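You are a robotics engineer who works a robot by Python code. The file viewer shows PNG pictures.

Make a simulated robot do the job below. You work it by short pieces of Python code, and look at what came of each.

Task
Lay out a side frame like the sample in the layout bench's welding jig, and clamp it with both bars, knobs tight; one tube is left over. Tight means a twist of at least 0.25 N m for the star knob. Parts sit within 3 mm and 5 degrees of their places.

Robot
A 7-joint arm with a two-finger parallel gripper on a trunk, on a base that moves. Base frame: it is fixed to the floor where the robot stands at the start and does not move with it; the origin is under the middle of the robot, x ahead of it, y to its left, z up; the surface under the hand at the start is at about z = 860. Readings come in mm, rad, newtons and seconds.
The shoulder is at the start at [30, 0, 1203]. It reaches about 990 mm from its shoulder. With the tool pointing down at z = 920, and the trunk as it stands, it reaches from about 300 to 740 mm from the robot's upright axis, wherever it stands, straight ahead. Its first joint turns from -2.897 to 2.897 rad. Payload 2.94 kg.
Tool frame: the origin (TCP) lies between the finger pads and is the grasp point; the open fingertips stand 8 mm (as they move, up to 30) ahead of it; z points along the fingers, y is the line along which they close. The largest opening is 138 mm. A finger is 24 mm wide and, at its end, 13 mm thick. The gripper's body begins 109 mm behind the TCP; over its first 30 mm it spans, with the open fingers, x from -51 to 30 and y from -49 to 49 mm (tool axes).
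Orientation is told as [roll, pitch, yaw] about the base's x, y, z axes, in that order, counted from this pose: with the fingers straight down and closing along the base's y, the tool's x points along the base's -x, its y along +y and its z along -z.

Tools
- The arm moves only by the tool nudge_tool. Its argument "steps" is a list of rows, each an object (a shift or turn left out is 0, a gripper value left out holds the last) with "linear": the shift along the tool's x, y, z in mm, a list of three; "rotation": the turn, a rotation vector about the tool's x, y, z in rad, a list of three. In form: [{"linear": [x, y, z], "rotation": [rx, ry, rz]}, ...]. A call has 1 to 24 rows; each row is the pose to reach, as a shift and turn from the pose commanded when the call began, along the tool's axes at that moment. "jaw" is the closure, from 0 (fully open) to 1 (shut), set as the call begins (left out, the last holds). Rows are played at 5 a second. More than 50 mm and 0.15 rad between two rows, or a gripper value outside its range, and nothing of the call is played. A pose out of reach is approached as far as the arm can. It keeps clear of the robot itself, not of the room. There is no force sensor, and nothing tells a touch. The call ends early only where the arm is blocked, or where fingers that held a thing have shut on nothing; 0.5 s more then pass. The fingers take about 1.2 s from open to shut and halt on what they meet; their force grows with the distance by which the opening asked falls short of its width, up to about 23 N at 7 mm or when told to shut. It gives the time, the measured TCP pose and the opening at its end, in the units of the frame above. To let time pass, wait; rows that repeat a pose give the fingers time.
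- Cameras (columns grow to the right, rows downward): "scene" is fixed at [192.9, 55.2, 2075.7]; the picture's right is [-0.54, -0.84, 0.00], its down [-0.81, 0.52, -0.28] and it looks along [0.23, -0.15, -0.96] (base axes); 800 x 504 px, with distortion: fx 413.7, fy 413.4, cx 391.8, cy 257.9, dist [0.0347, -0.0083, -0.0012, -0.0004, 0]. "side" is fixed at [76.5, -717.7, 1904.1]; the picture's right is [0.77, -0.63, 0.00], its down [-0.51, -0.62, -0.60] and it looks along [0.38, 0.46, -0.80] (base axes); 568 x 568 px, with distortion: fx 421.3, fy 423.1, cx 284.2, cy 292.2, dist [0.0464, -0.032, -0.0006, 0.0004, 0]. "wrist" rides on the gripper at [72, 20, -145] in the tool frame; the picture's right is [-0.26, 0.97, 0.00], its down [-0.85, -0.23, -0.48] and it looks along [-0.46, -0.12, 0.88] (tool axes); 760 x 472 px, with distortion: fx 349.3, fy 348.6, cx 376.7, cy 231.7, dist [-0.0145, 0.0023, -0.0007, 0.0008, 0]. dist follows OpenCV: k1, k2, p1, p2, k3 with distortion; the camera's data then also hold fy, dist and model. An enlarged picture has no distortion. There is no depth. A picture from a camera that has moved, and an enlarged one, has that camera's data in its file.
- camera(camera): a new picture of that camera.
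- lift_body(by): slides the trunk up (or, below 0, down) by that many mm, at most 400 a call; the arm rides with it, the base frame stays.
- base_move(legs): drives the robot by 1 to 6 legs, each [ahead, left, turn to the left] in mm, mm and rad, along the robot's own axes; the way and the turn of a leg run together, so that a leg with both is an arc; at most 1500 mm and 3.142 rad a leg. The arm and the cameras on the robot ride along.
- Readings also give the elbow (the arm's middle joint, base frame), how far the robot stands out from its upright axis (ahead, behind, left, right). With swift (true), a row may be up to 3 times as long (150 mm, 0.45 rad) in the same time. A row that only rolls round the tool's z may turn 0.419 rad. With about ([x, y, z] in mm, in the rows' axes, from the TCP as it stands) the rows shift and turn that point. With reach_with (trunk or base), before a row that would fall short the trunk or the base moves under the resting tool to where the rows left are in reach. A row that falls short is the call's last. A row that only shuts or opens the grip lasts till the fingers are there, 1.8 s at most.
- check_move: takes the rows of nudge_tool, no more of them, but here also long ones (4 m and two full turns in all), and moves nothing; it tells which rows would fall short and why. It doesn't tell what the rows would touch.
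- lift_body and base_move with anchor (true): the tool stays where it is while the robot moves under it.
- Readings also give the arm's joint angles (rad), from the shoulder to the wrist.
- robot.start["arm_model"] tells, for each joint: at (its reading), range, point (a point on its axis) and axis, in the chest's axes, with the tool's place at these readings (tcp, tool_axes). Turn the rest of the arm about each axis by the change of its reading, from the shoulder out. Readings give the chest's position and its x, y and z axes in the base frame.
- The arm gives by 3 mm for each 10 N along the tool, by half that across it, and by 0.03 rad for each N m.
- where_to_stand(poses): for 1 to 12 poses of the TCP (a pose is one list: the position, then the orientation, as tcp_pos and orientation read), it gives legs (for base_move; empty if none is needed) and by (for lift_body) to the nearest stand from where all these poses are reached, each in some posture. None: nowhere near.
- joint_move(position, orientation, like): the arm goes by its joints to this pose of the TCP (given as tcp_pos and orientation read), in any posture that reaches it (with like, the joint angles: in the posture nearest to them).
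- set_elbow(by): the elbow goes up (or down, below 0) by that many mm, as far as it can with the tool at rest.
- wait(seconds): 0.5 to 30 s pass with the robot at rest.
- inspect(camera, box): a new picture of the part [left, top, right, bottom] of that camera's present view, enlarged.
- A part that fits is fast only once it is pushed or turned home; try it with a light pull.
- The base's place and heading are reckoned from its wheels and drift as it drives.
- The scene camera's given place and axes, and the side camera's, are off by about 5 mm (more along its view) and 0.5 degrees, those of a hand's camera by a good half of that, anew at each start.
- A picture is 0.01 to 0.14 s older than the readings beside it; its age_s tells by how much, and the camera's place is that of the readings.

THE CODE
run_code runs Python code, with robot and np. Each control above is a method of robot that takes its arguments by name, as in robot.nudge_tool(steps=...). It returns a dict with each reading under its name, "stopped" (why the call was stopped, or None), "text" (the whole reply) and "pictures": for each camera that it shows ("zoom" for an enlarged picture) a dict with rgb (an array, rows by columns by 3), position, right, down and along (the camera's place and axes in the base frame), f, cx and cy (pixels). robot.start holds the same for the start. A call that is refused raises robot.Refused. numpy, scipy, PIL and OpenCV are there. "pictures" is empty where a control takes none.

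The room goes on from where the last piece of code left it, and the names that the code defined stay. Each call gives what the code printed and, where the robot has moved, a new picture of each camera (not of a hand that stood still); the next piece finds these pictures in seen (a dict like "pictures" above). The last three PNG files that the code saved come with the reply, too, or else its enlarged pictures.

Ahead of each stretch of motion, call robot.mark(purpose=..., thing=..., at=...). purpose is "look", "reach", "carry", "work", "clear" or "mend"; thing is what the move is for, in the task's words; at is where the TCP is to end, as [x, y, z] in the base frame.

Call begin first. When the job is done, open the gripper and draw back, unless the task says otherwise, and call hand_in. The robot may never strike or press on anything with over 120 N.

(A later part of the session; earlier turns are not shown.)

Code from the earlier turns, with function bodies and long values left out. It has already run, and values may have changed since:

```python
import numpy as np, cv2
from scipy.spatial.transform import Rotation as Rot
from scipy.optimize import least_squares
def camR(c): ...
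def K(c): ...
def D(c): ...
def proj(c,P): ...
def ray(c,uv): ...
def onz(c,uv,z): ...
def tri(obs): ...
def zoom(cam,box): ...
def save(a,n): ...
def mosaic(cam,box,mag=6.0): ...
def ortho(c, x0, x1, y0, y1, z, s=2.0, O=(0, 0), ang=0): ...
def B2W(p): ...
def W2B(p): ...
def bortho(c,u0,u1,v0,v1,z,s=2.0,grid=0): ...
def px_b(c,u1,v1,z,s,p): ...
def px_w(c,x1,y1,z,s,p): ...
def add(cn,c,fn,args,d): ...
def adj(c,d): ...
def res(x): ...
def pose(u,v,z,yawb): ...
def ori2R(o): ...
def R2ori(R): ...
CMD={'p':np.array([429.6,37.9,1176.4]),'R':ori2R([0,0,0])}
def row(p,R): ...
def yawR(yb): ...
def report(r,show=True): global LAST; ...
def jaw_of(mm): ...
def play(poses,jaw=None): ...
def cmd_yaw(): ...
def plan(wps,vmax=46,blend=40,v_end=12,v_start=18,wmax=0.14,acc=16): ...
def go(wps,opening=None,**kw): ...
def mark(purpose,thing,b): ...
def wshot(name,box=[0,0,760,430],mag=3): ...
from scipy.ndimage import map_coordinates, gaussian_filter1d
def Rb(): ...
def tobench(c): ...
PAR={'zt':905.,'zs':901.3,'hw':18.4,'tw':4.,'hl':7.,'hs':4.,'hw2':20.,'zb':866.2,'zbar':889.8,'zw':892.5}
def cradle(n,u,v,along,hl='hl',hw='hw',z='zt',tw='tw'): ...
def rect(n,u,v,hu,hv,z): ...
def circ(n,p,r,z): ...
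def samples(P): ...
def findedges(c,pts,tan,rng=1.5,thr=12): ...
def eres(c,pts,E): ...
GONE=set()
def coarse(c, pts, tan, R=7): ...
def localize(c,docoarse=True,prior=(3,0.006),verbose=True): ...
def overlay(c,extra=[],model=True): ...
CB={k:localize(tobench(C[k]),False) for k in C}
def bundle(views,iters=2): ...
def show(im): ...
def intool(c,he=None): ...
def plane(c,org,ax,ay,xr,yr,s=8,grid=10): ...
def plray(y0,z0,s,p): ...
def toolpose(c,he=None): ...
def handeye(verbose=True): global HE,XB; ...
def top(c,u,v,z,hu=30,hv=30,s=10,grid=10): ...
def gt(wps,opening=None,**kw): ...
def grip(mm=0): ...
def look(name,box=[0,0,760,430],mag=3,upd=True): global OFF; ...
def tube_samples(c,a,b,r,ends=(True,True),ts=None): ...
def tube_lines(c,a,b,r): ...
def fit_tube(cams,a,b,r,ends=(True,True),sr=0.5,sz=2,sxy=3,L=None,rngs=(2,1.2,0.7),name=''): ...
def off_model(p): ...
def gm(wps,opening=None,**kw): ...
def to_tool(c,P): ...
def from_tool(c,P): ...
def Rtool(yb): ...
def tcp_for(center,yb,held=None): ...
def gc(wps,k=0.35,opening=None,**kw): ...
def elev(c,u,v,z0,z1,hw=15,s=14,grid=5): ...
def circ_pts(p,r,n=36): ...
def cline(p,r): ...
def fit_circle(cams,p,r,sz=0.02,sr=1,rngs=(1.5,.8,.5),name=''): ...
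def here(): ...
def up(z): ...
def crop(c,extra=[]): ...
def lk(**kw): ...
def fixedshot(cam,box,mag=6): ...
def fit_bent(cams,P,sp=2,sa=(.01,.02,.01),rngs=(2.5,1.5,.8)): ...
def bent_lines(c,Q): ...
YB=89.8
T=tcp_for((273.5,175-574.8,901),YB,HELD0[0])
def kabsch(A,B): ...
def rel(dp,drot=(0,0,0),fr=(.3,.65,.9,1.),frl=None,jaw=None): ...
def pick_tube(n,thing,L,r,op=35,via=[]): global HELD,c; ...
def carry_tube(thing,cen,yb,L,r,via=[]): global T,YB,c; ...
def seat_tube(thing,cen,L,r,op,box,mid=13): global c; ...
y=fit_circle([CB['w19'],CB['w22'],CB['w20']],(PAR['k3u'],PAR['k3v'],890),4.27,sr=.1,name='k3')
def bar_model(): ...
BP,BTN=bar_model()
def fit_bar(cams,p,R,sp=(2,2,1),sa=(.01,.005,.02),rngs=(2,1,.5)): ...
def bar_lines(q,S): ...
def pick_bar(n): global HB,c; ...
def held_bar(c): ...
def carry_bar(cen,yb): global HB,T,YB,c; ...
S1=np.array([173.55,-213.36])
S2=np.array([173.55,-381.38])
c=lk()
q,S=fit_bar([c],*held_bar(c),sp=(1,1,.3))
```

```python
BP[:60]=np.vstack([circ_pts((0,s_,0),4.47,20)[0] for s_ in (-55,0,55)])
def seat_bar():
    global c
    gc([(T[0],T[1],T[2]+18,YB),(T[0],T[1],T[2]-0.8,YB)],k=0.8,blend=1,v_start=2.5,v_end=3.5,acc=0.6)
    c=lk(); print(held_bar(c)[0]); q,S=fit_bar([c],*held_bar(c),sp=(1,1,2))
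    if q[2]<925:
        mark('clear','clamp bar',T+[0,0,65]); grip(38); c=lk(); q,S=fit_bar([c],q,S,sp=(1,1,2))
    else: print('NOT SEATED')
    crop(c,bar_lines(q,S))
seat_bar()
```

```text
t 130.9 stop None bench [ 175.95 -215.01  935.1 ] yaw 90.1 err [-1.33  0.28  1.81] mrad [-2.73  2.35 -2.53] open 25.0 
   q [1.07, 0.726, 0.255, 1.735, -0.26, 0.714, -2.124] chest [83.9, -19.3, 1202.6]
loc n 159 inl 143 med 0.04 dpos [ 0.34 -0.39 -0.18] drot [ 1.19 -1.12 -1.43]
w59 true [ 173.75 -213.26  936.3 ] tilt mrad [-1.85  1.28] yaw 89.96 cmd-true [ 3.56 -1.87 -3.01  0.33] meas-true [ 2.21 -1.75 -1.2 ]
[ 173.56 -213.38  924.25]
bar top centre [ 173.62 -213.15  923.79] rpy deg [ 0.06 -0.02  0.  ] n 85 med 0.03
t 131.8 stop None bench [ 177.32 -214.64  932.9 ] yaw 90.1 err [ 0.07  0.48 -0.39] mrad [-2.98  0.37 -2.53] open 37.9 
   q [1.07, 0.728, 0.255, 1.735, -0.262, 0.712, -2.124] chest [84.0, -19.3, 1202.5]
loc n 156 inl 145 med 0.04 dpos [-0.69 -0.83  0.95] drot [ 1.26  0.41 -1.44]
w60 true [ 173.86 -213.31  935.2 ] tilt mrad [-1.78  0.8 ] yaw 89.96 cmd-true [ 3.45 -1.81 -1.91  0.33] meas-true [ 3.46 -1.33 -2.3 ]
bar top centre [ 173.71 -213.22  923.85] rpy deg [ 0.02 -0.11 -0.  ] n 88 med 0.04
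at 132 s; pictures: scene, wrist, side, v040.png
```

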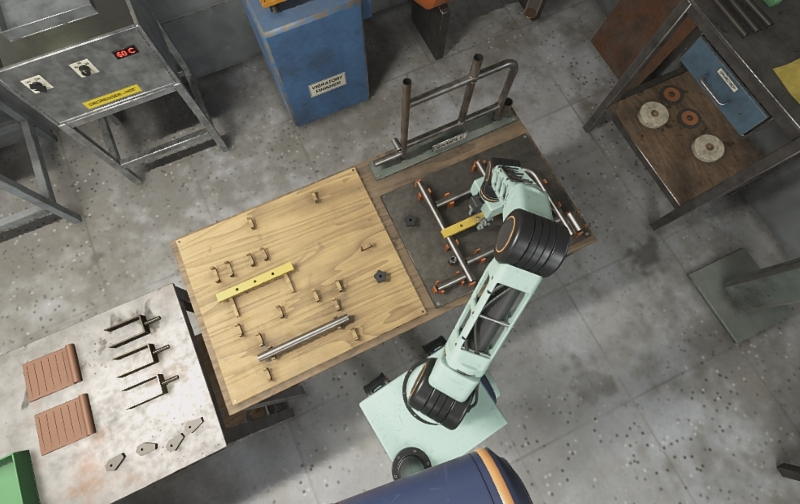

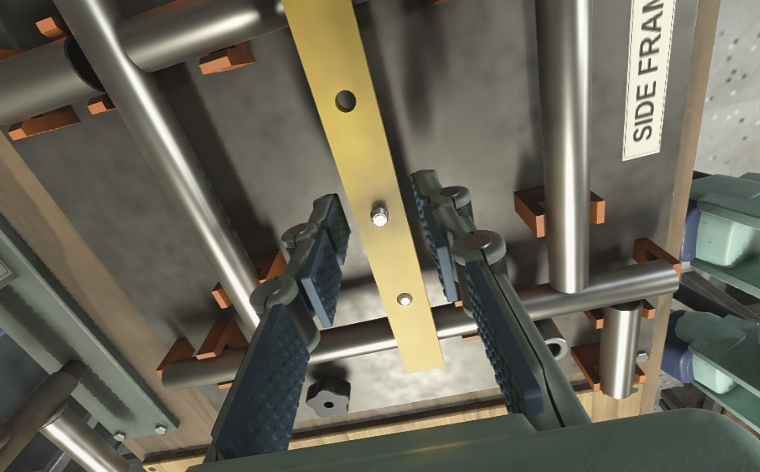

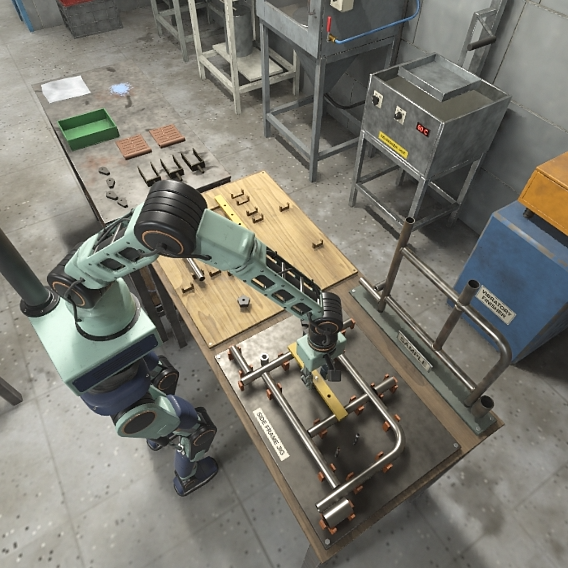

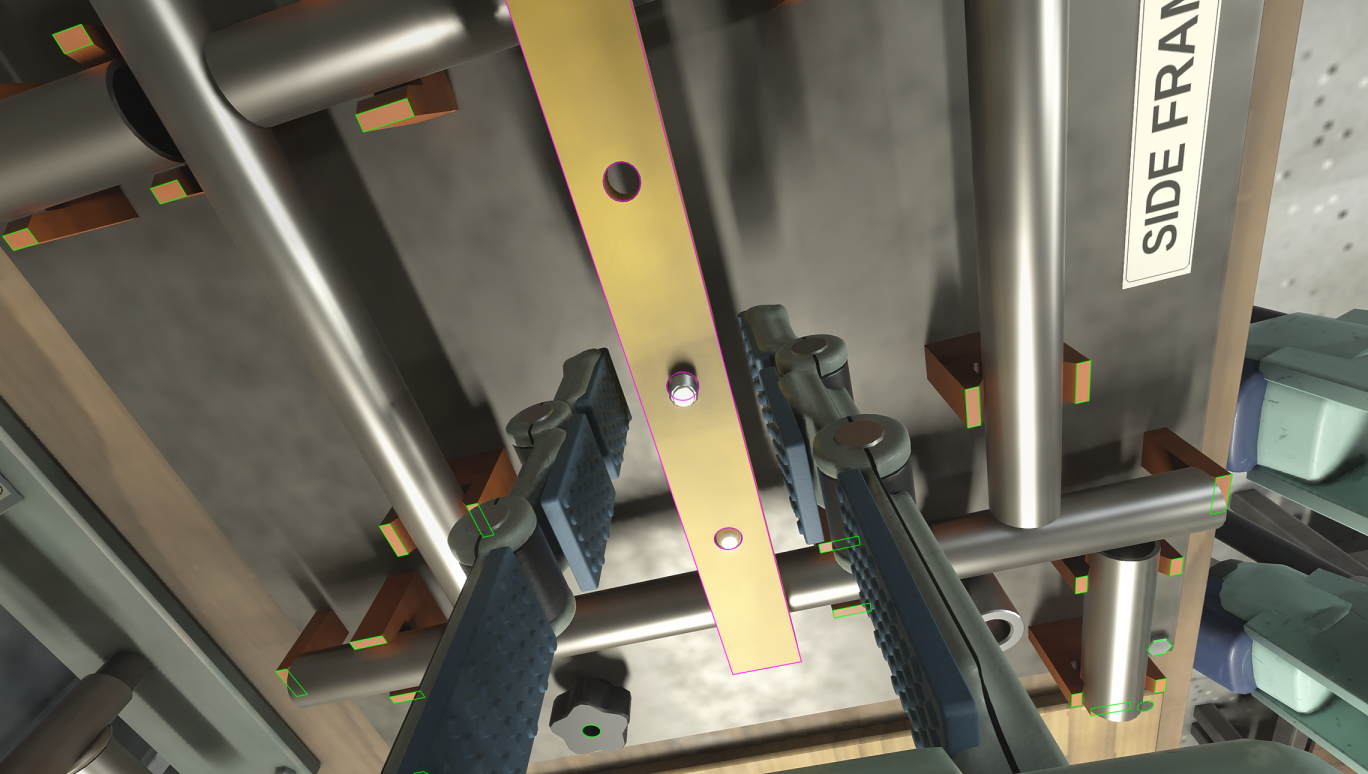

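```python
handeye(False)
pick_bar('barF')
carry_bar(S2,0)
gc([(T[0],T[1],T[2]+21,YB)],k=0.5,v_start=4,v_end=3,acc=1)
c=lk(); print(held_bar(c)[0]); q,S=fit_bar([c],*held_bar(c),sp=(1,1,.3))
```

```text
t 136.1 stop None bench [283.89 458.57 935.5 ] yaw 90.1 err [-3.26 -0.53  1.61] mrad [-2.73  2.35 -0.88] open 37.9 
   q [-0.246, 0.89, 0.342, 1.429, -0.346, 0.885, -0.754] chest [83.8, -19.4, 1202.6]
loc n 129 inl 122 med 0.04 dpos [ 0.45 -0.44 -1.28] drot [-0.44 -0.56 -1.25]
w61 true [282.93 459.82 935.31] tilt mrad [-3.44  1.86] yaw 89.97 cmd-true [ 4.13 -0.31 -1.41  0.23] meas-true [ 0.96 -1.25  0.19]
t 136.8 stop None bench [287.22 459.4  902.3 ] yaw 90.1 err [-1.23 -0.69  1.56] mrad [-2.73  2.35 -1.13] open 37.8 
   q [-0.257, 0.949, 0.326, 1.415, -0.36, 0.838, -0.747] chest [84.2, -19.2, 1202.6]
t 137.5 stop None bench [287.33 459.31 902.5 ] yaw 90.0 err [-1.13 -0.79  1.76] mrad [-0.74  2.11 -4.13] open 25.2 
   q [-0.257, 0.949, 0.326, 1.415, -0.36, 0.838, -0.747] chest [84.0, -19.3, 1202.6]
loc n 90 inl 88 med 0.05 dpos [-0.75 -0.1  -0.05] drot [-1.5  -0.45  1.35]
w62 true [284.95 460.79 903.46] tilt mrad [-2.5   1.97] yaw 89.95 cmd-true [ 3.41 -0.55 -2.72  0.27] meas-true [ 2.38 -1.48 -0.96]
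bar top centre [284.75 461.42 889.81] rpy deg [ 0.   -0.02 -0.02] n 91 med 0.02
[-0.67  0.17 13.65]
[ 172.88 -381.55  937.65] -0.028684832964773636
t 142.7 stop None bench [ 174.13 -384.69  969.6 ] yaw 0.3 err [-2.02 -0.92  1.11] mrad [-5.59  3.71  2.43] open 25.2 
   q [1.023, 0.96, -0.096, 1.117, 0.084, 1.065, -0.997] chest [84.1, -19.5, 1202.6]
loc n 131 inl 121 med 0.01 dpos [0.92 0.58 0.31] drot [ 1.03  0.09 -0.38]
w63 true [ 171.89 -382.01  971.04] tilt mrad [-4.98  3.48] yaw 0.18 cmd-true [ 4.13 -1.52 -2.55 -0.01] meas-true [ 2.24 -2.68 -1.44]
[ 172.51 -381.9   957.39]
bar top centre [ 172.5  -381.91  957.37] rpy deg [ -0.06  -0.69 -89.78] n 91 med 0.03
t 143.7 stop None bench [ 177.13 -383.71  958.6 ] yaw 0.3 err [ 0.56 -0.48  1.81] mrad [-3.6   3.47  4.26] open 25.2 
   q [1.023, 0.979, -0.094, 1.117, 0.084, 1.049, -0.995] chest [84.1, -19.6, 1202.6]
loc n 129 inl 121 med 0.00 dpos [-0.64  0.31 -0.31] drot [0.22 0.6  0.04]
w64 true [ 173.26 -381.39  959.4 ] tilt mrad [-3.8  4. ] yaw 0.21 cmd-true [ 3.26 -1.91 -2.61 -0.14] meas-true [ 3.87 -2.32 -0.8 ]
[ 173.87 -381.27  945.75]
bar top centre [ 173.85 -381.27  945.77] rpy deg [ -0.1   -0.61 -89.76] n 91 med 0.03
at 144 s; pictures: scene, wrist, side, v041.png
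```

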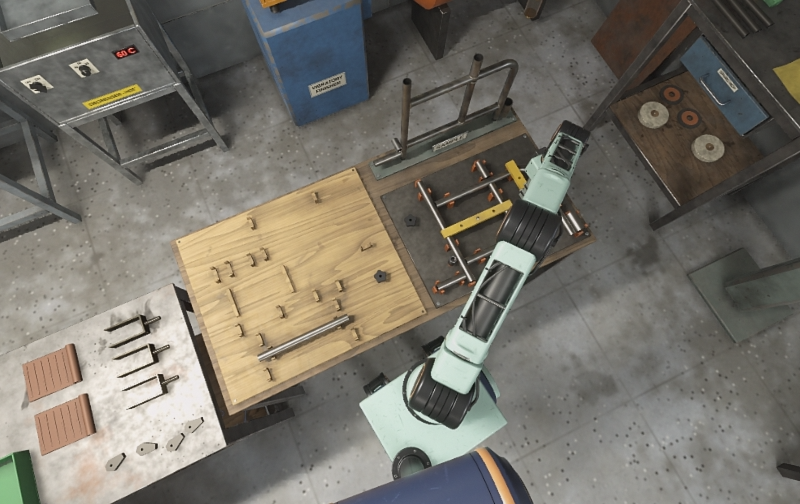

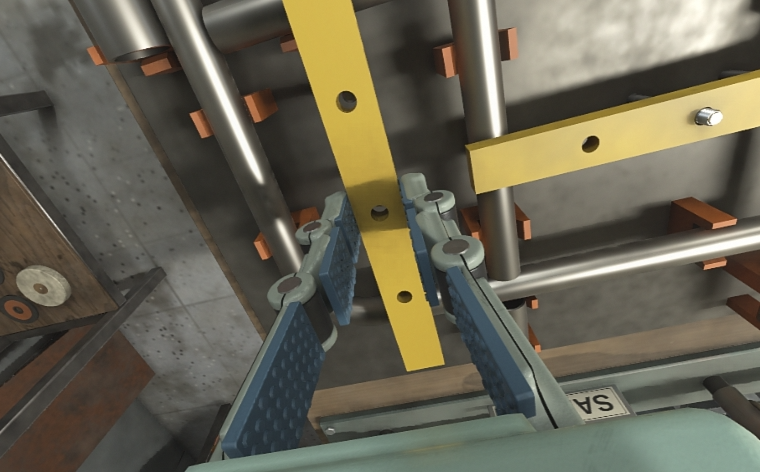

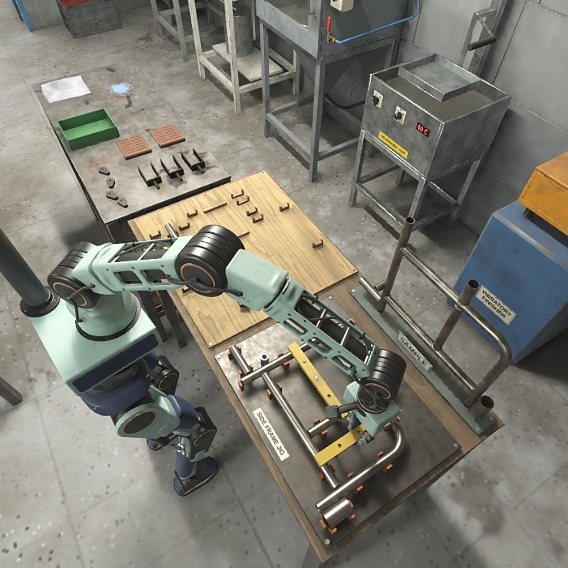

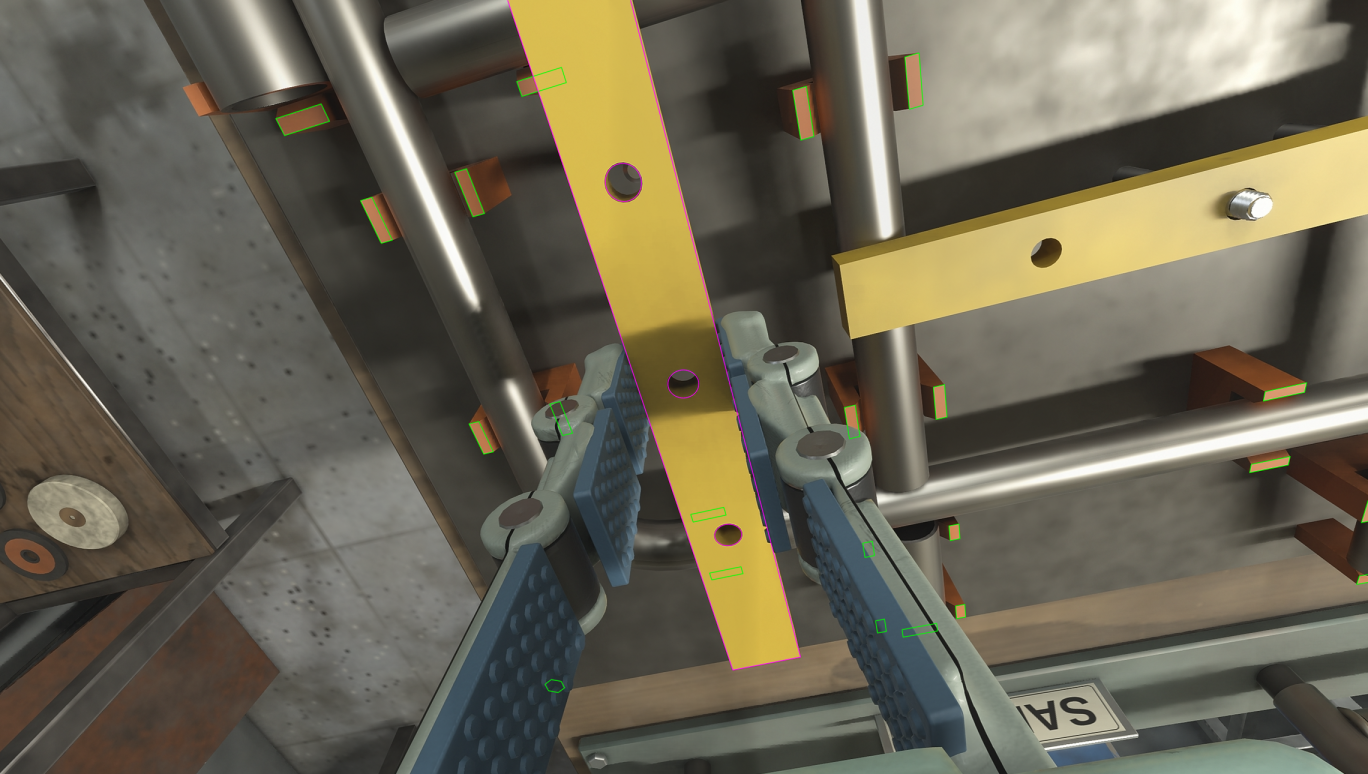

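```python
seat_bar()
handeye()
show(np.hstack([top(CB['w22'],PAR['k3u'],PAR['k3v'],890),top(CB['w13'],PAR['k1u'],PAR['k1v'],888)]))
```

```text
t 145.1 stop None bench [ 174.34 -383.16  936.4 ] yaw -0.1 err [-1.73  0.55  1.87] mrad [ 3.97 -0.51 -0.84] open 25.2 
   q [1.03, 1.016, -0.089, 1.114, 0.091, 1.021, -0.993] chest [84.0, -19.4, 1202.6]
loc n 134 inl 126 med 0.01 dpos [ 1.07 -0.77 -0.09] drot [ 0.03  0.15 -0.69]
w65 true [ 172.23 -381.99  937.46] tilt mrad [4.03 0.55] yaw -0.29 cmd-true [ 3.9  -1.49 -2.93  0.19] meas-true [ 2.11 -1.16 -1.06]
[ 172.89 -381.77  923.81]
bar top centre [ 172.94 -381.78  923.69] rpy deg [  0.04  -0.25 -90.26] n 84 med 0.03
t 145.6 stop None bench [ 175.92 -383.66  935.9 ] yaw -0.1 err [-0.23 -0.15  1.37] mrad [ 3.97 -0.51 -0.84] open 38.1 
   q [1.03, 1.016, -0.089, 1.112, 0.091, 1.019, -0.995] chest [84.0, -19.3, 1202.6]
loc n 125 inl 116 med 0.04 dpos [-0.34 -0.29 -0.46] drot [-0.42  0.89 -0.27]
w66 true [ 172.29 -382.05  936.54] tilt mrad [3.58 1.29] yaw -0.27 cmd-true [ 3.84 -1.43 -2.02  0.17] meas-true [ 3.63 -1.61 -0.64]
bar top centre [ 172.91 -381.71  923.64] rpy deg [ -0.01  -0.45 -90.24] n 86 med 0.03
cost 242.1105703530728 833 HE [  72.18   18.48 -144.9 ] [-1.75  0.04 -1.64] XB [ 2.44 -1.89 -1.02] [ 0.06 -0.37  1.85] sd [0.1  0.93 1.7  0.09 0.1  1.94]
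  w61 true [282.95 459.81 935.19] [ 1.84  3.46 89.97] meas-true [ 0.94 -1.24  0.31] cmd-true [ 4.11 -0.3  -1.3 ]
  w62 true [284.97 460.78 903.34] [ 1.95  2.51 89.95] meas-true [ 2.36 -1.47 -0.84] cmd-true [ 3.39 -0.54 -2.6 ]
  w63 true [ 171.88 -382.03  970.93] [-4.98  3.51  0.18] meas-true [ 2.26 -2.67 -1.33] cmd-true [ 4.14 -1.5  -2.44]
  w64 true [ 173.25 -381.41  959.29] [-3.8   4.03  0.21] meas-true [ 3.89 -2.3  -0.69] cmd-true [ 3.27 -1.89 -2.5 ]
  w65 true [ 172.22 -382.01  937.34] [ 4.01  0.58 -0.29] meas-true [ 2.12 -1.15 -0.94] cmd-true [ 3.91 -1.47 -2.82]
  w66 true [ 172.27 -382.07  936.43] [ 3.55  1.32 -0.27] meas-true [ 3.64 -1.59 -0.53] cmd-true [ 3.85 -1.41 -1.9 ]
at 146 s; pictures: scene, wrist, side, v042.png, v043.png
```

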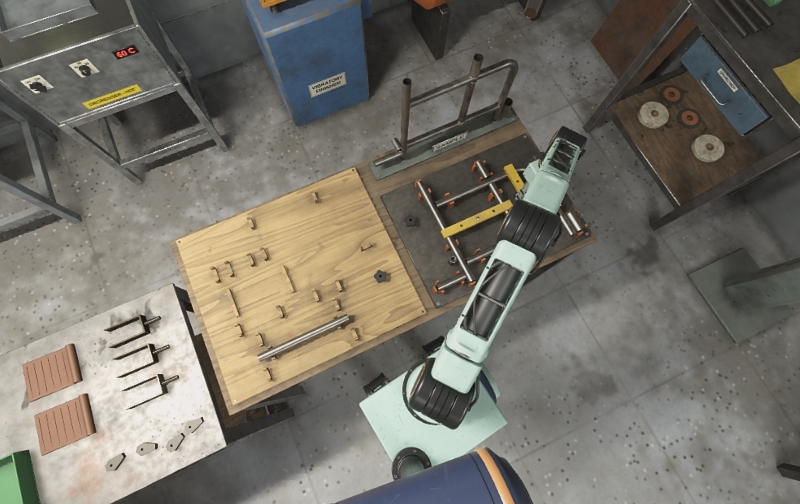

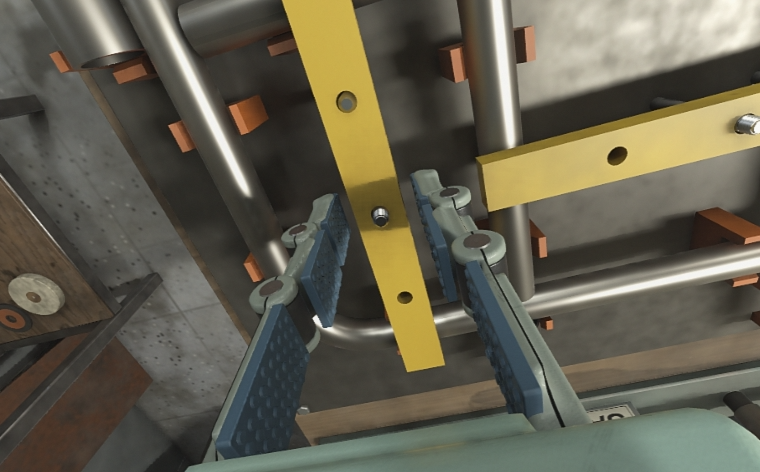

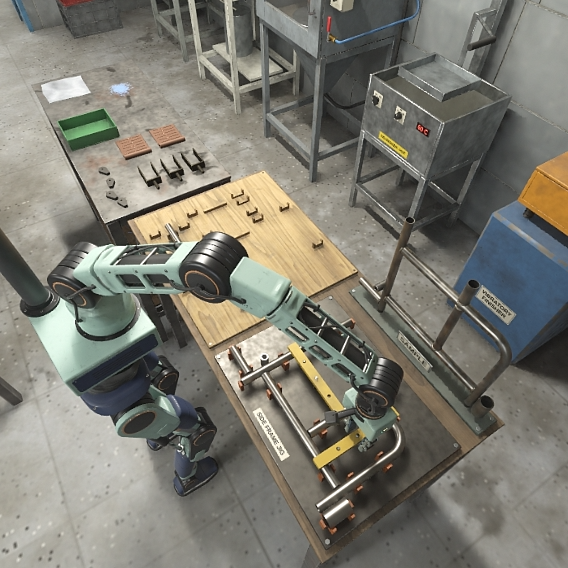

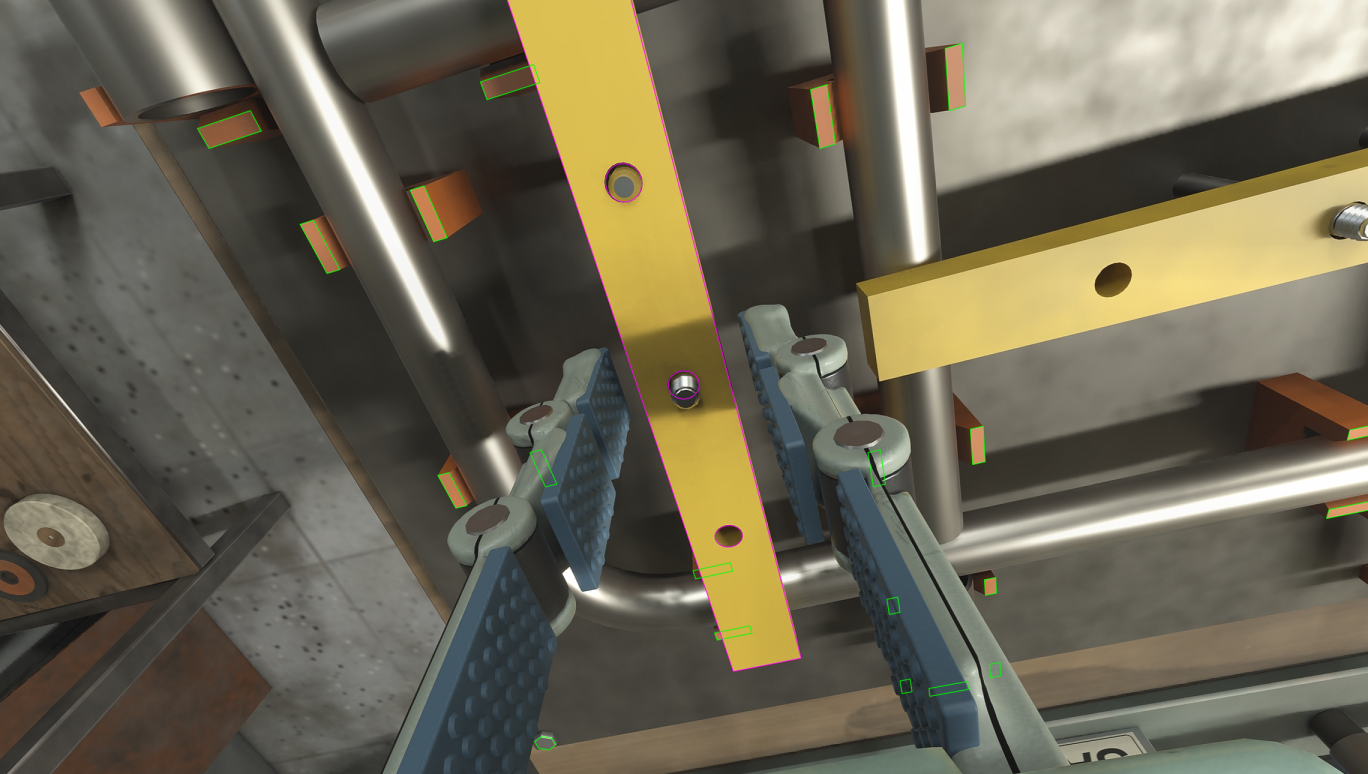

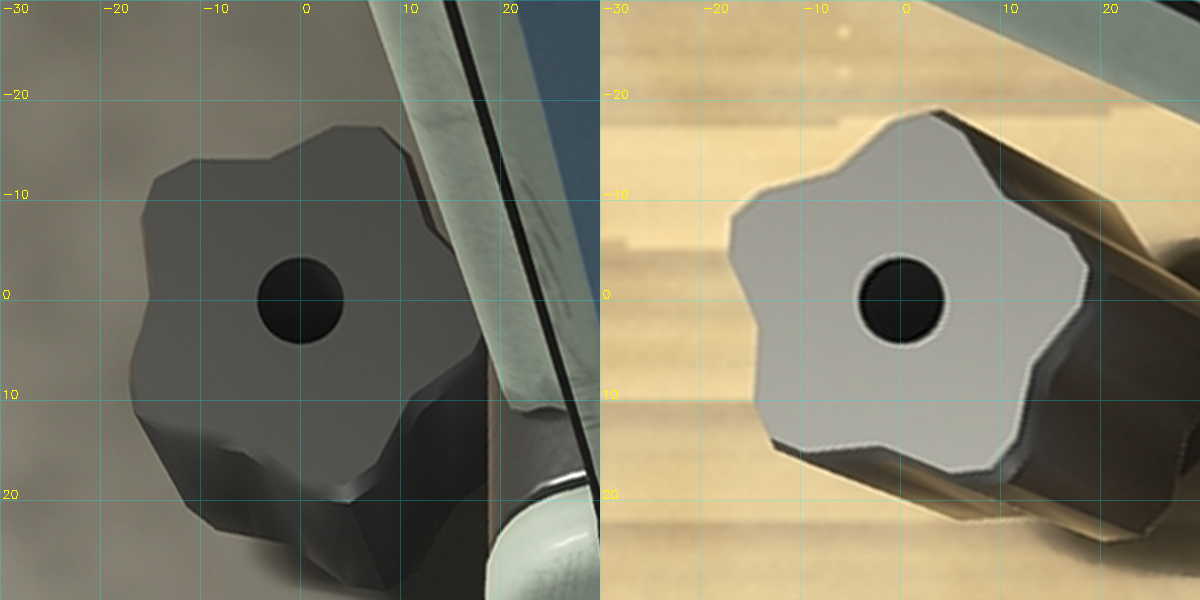

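```python
def knob_phase(c,p):
    a=np.radians(np.arange(0,360,2.)); r=np.arange(12.5,21.5,.1)
    P=np.stack([p[0]+r[None]*np.cos(a)[:,None],p[1]+r[None]*np.sin(a)[:,None],np.full((len(a),len(r)),p[2])],-1); uv=proj(c,P)
    I=np.stack([map_coordinates(c['rgb'][...,k],[uv[...,1],uv[...,0]],order=1,output=np.float32) for k in range(3)],-1)
    g=np.minimum(np.linalg.norm(gaussian_filter1d(I,3,axis=1,order=1),axis=2),4)
    ph=np.arange(0,72,.5); sc=[]
    for f in ph:
        d=np.abs((np.degrees(a)-f+36)%72-36); rr=np.interp(d,[0,12,24,36],[18.9,18.0,15.9,14.7]); sc.append(g[np.arange(len(a)),np.round((rr-12.5)/.1).astype(int)].mean())
    return ph[int(np.argmax(sc))]
def knob_meas(c,p,sz=0.02,extra=[]):
    y=fit_circle([c]+extra,p,4.28,sz=sz,sr=.01,rngs=(2.5,1,.5),name='knob'); ph=knob_phase(c,y); print('   phase',ph); return y[:3],ph
knob_meas(CB['w19'],(PAR['k3u'],PAR['k3v'],890)); knob_meas(CB['w22'],(PAR['k3u'],PAR['k3v'],890)); knob_meas(CB['w13'],(PAR['k1u'],PAR['k1v'],888)); knob_meas(CB['w1'],(PAR['k1u'],PAR['k1v'],888))
def knob_tcp(p,ph,yb,e=1.0):
    a=np.radians(90+yb); sg=np.cos(5*(a-np.radians(ph))); return np.array(p[:2])+e*sg*np.array([np.cos(a),np.sin(a)])
def pick_knob(n,zt,ph,yb):
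    global c,HK
    p=np.array([PAR[n+'u'],PAR[n+'v'],zt]); G=knob_tcp(p,ph,yb)
    mark('reach','star knob',[*G,zt+12.5])
    h=up(1005)
    gm([h,(*G,1005,yb),(*G,zt+45,yb)],opening=52,blend=[35,35],v_start=12,v_end=7)
    c=lk(); p,ph=knob_meas(c,p)
    gc([(*G,zt+12.5,yb)],k=0.5,v_start=12,v_end=7)
    grip(0); GONE.add(n)
    c=lk(); p,ph=knob_meas(c,p); HK=to_tool(c,p); print('HK',HK); show(top(c,*p,40,40))
pick_knob('k3',890,51.5,105.5)
```

```text
knob circle [265.52 -36.41 890.     4.28] n 36 med 0.00
   phase 50.0
knob circle [265.46 -36.4  890.     4.28] n 36 med 0.00
   phase 49.5
knob circle [144.5  121.26 888.     4.27] n 36 med 0.04
   phase 64.0
knob circle [144.57 121.37 888.     4.28] n 36 med 0.00
   phase 67.0
t 149.6 stop None bench [266.05 -39.55 934.2 ] yaw 105.6 err [-1.12 -0.98  0.19] mrad [-3.96 -0.59 -1.4 ] open 52.1 
   q [0.726, 0.702, 0.316, 1.801, -0.326, 0.688, -1.941] chest [84.1, -19.3, 1202.6]
loc n 92 inl 89 med 0.02 dpos [1.1  1.12 0.58] drot [-1.06  0.66  0.15]
w67 true [264.54 -36.8  935.7 ] tilt mrad [-4.97 -0.04] yaw 105.52 cmd-true [ 2.5  -1.63 -1.69  0.18] meas-true [ 1.51 -2.75 -1.5 ]
knob circle [265.52 -36.39 890.     4.28] n 36 med 0.00
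   phase 51.0
t 150.5 stop None bench [266.5  -39.09 901.6 ] yaw 105.6 err [-0.65 -0.65  0.44] mrad [-3.96 -0.59 -1.21] open 52.1 
   q [0.707, 0.766, 0.29, 1.799, -0.353, 0.625, -1.922] chest [84.0, -19.3, 1202.6]
t 151.2 stop None bench [266.47 -38.89 901.8 ] yaw 105.6 err [-0.65 -0.45  0.64] mrad [-5.94 -0.88 -1.21] open 37.3 
   q [0.707, 0.766, 0.29, 1.801, -0.353, 0.623, -1.922] chest [84.0, -19.3, 1202.6]
loc n 50 inl 49 med 0.01 dpos [ 0.01 -0.29  0.33] drot [ 0.12 -0.58  0.1 ]
w68 true [264.05 -37.39 903.13] tilt mrad [-5.72 -1.81] yaw 105.52 cmd-true [ 3.01 -0.97 -1.97  0.17] meas-true [ 2.42 -1.5  -1.33]
knob circle [263.81 -37.03 890.     4.28] n 36 med 0.00
   phase 52.0
HK [-0.49  0.14 13.13]
at 151 s; pictures: scene, wrist, side, v044.png
```

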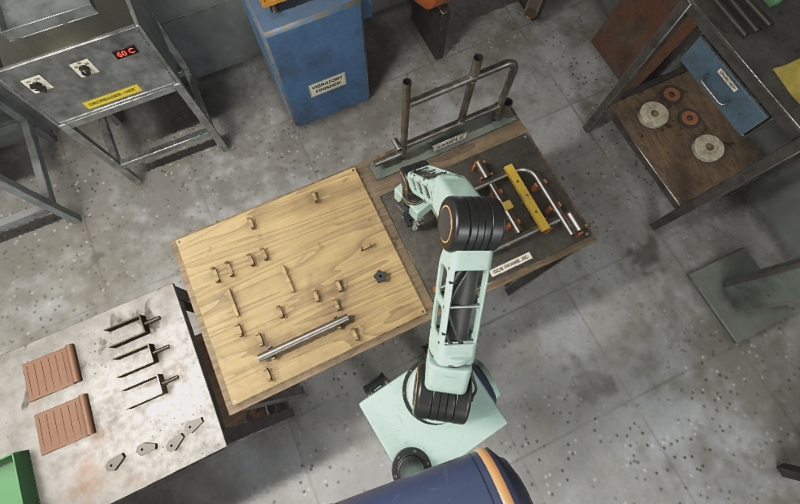

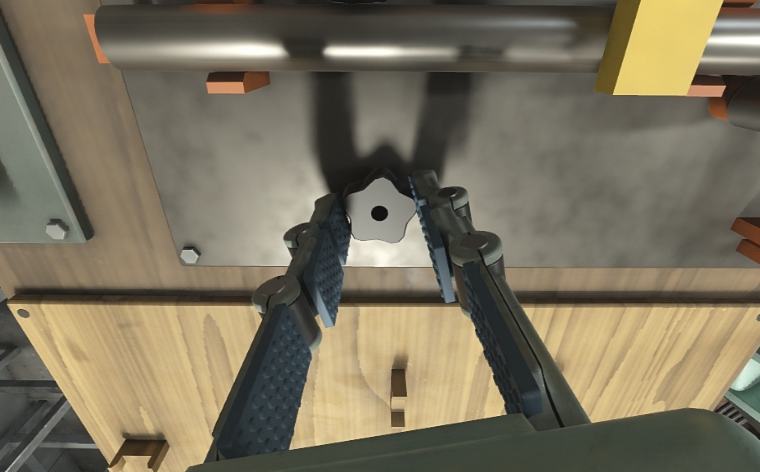

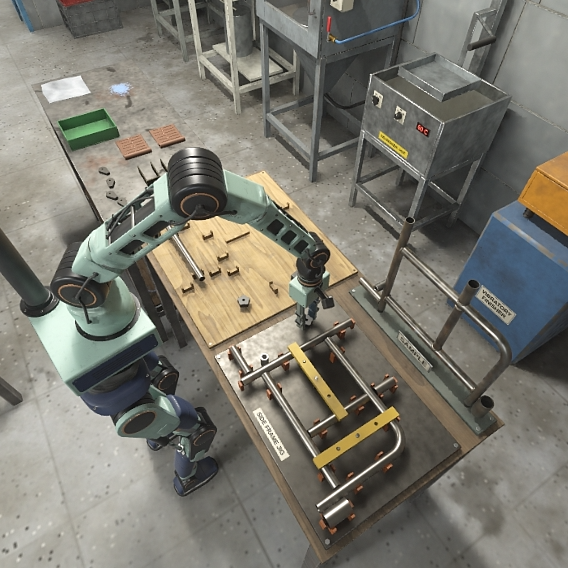

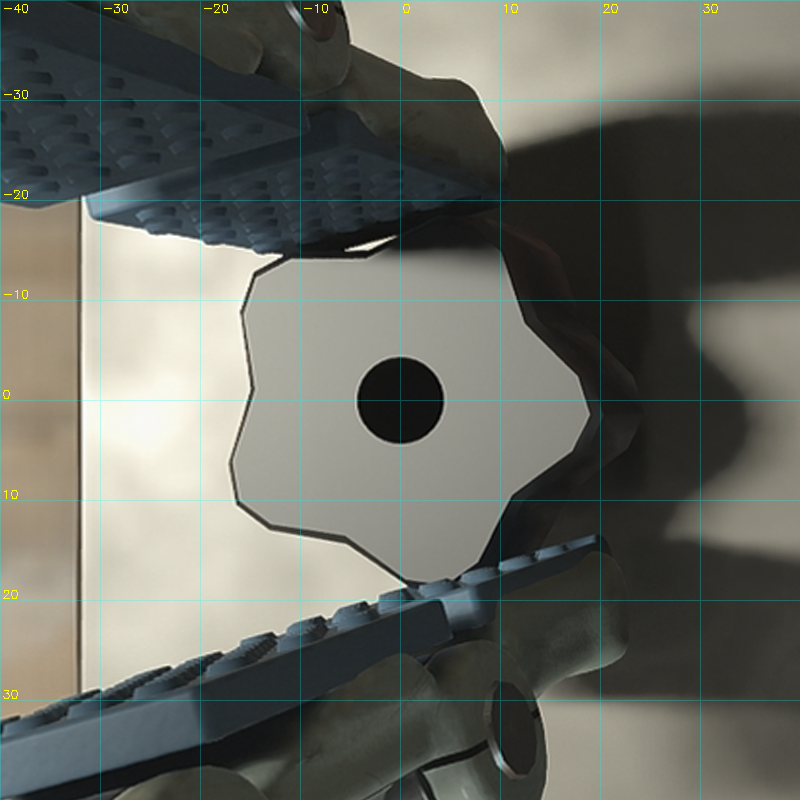

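```python
def carry_knob(S_,yb):
    global T,c,YB
    YB=yb; T=tcp_for((*S_,946),YB,HK); print(T); mark('carry','star knob',T+[0,0,4])
    gm([up(1005),(T[0],T[1],1005,YB),(T[0],T[1],T[2]+20,YB)],blend=[25,15],v_end=4,acc=12,v_start=12)
    c=lk(); print(from_tool(c,HK))
    gc([(T[0],T[1],T[2]+8.5,YB)],k=0.5,v_start=4,v_end=3,acc=1)
    c=lk(); e=from_tool(c,HK); print(e); knob_meas(c,e)
carry_knob(S1,125)
s=fixedshot('side',[270,310,365,405]); show(s['rgb'])
```

```text
[ 173.94 -213.69  959.13]
t 153.6 stop None bench [ 175.75 -216.55  979.9 ] yaw 125.3 err [-1.11 -0.78  1.81] mrad [-2.24 -0.06  2.26] open 37.3 
   q [1.185, 0.663, 0.405, 1.726, -0.342, 0.819, -2.681] chest [84.0, -19.4, 1202.6]
loc n 154 inl 140 med 0.05 dpos [-0.62 -0.28 -0.2 ] drot [-1.15  0.18 -1.57]
w69 true [ 172.4  -215.    980.66] tilt mrad [-3.42  0.22] yaw 125.13 cmd-true [ 4.35 -0.63 -2.57  0.07] meas-true [ 3.35 -1.55 -0.76]
[ 172.   -214.72  967.53]
t 154.4 stop None bench [ 176.33 -216.37  967.  ] yaw 125.2 err [-1.36 -1.23  1.18] mrad [-2.24 -0.05  1.42] open 37.3 
   q [1.175, 0.686, 0.394, 1.731, -0.351, 0.794, -2.667] chest [84.1, -19.4, 1202.6]
loc n 145 inl 136 med 0.05 dpos [-0.44  0.91 -0.31] drot [-0.52  0.62 -2.22]
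w70 true [ 173.14 -213.53  967.7 ] tilt mrad [-2.79  0.66] yaw 124.98 cmd-true [ 4.39 -1.45 -1.88  0.15] meas-true [ 3.19 -2.84 -0.7 ]
[ 172.73 -213.24  954.58]
knob circle [ 172.74 -213.26  954.58    4.28] n 36 med 0.01
   phase 68.0
at 154 s; pictures: scene, wrist, side, v045.png
```

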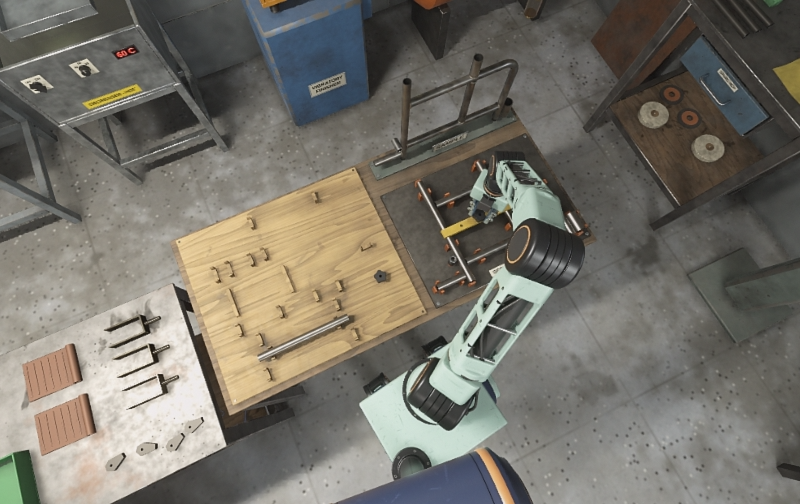

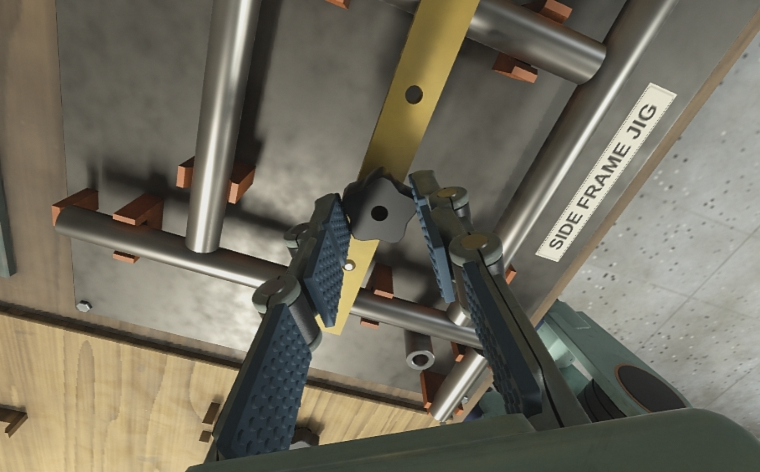

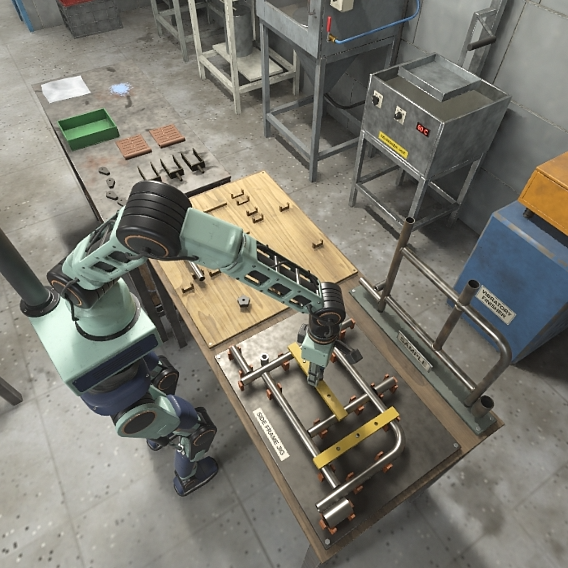

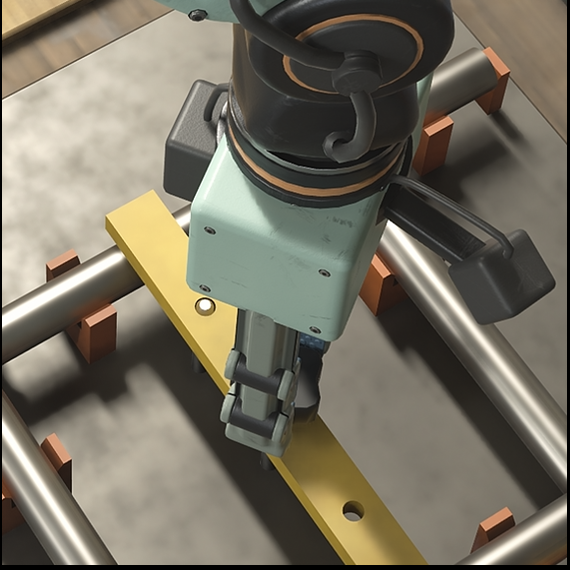

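```python
rel([0.6,-0.05,-5.8],fr=(.3,.65,1),frl=(1,1,1))
c=lk(); e=from_tool(c,HK); print(e); p,ph=knob_meas(c,e); print(to_tool(c,p))
show(top(c,*p,40,40))
```

```text
t 155.2 stop None bench [ 175.76 -215.04  963.8 ] yaw 125.2 err [-2.35  0.29  3.78] mrad [-2.7   0.83  1.42] open 37.3 
   q [1.169, 0.695, 0.391, 1.728, -0.356, 0.789, -2.663] chest [82.2, -17.3, 1202.6]
loc n 135 inl 125 med 0.05 dpos [ 0.88 -0.36 -0.57] drot [-1.5   0.06 -1.85]
w71 true [ 173.94 -213.62  964.17] tilt mrad [-4.34  0.93] yaw 125.00 cmd-true [ 4.18 -1.41 -4.15  0.13] meas-true [ 1.81 -1.42 -0.37]
[ 173.54 -213.35  951.04]
knob circle [ 173.55 -213.48  951.04    4.28] n 36 med 0.00
   phase 69.0
[-0.37  0.2  13.13]
at 155 s; pictures: scene, wrist, side, v046.png
```

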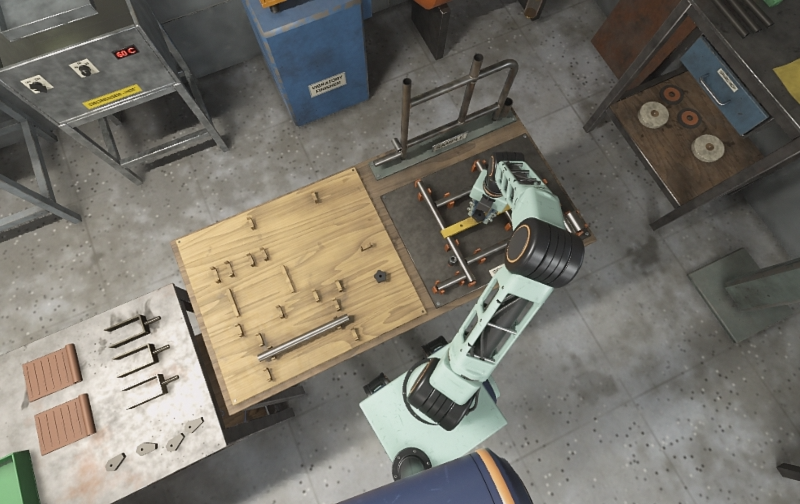

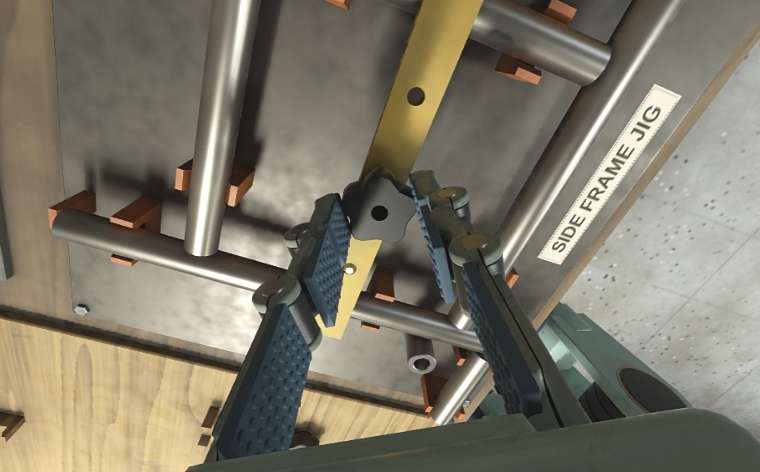

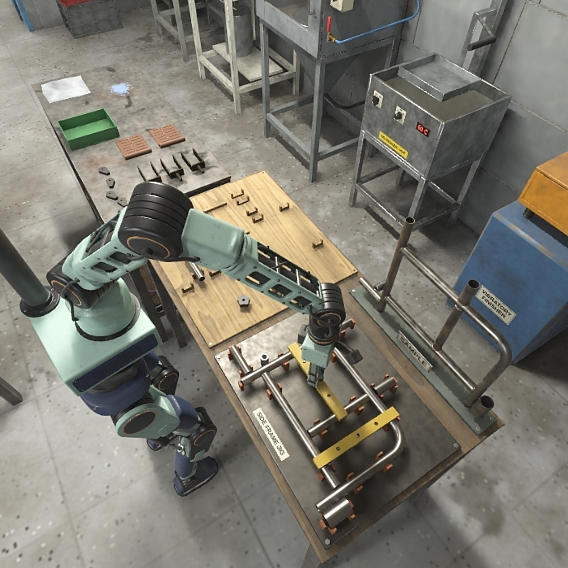

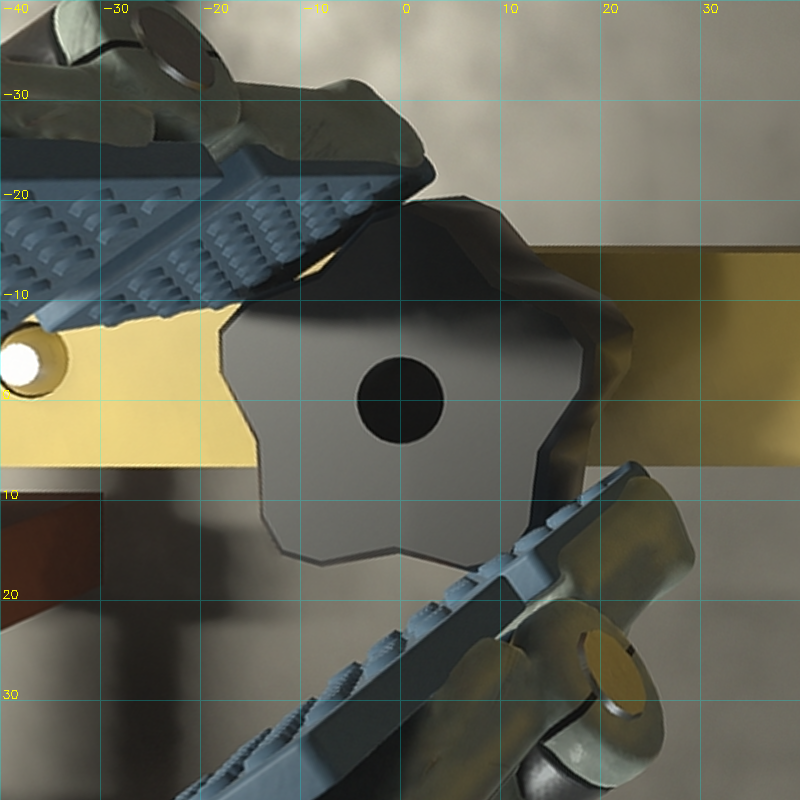

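```python
def roll(deg,dz=0.,step=0.4,jaw=None,check=False):
    a=np.radians(deg); n=int(np.ceil(abs(a)/step)); fr=np.arange(1,n+1)/n
    steps=[{'linear':[0,0,float(dz*f)],'rotation':[0,0,float(a*f)]} for f in fr]
    for s_ in steps:
        s_['rotation'][2]=float((s_['rotation'][2]+np.pi)%(2*np.pi)-np.pi)
    if check: return robot.check_move(steps=steps)['text']
    out=robot.nudge_tool(steps=steps,**({} if jaw is None else {'jaw':jaw}))
    CMD['p']=CMD['p']+CMD['R'][:,2]*dz; CMD['R']=CMD['R']@Rot.from_rotvec([0,0,a]).as_matrix(); report(out)
    if out['stopped']: print(out['text'])
    return out
txt=roll(324,0,.3,check=True); print(txt)
mark('work','star knob',[*S1,959])
A=324 if 'every row' in txt else 288
try: roll(A,0.6,.3)
except robot.Refused as ex:
    print('refused',ex); roll(A,0,.3)
c=lk(); e=from_tool(c,HK); print(e); p,ph=knob_meas(c,e); print(to_tool(c,p))
show(top(c,*p,40,40))
```

```text
would fall short: row 11, 12, 13, 14, 15, 16, 17, 18 (row 11: joint 7 at its end (1 is at the shoulder); short by 0.0 mm and 2.042 rad; another posture of the arm reaches the last pose; with reach_with the robot looks for a place from which the rows are in reach)
t 159.1 stop None bench [ 176.65 -215.73  961.6 ] yaw -162.8 err [-1.55 -0.51  2.18] mrad [-0.12 -5.1   1.96] open 36.8 
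   q [0.332, 0.812, -0.768, 1.731, 0.709, 0.895, 1.559] chest [82.4, -17.6, 1202.5]
loc n 167 inl 150 med 0.05 dpos [-0.35  0.5   0.7 ] drot [ 1.38 -1.62  0.97]
w72 true [ 173.72 -213.15  963.21] tilt mrad [ 1.84 -6.32] yaw -162.80 cmd-true [ 4.41 -1.88 -3.79 -0.06] meas-true [ 2.93 -2.58 -1.61]
[ 173.37 -213.4   950.08]
knob circle [ 173.57 -213.38  950.08    4.28] n 36 med 0.01
   phase 70.5
[-0.3   0.17 13.13]
at 159 s; pictures: scene, wrist, side, v047.png
```

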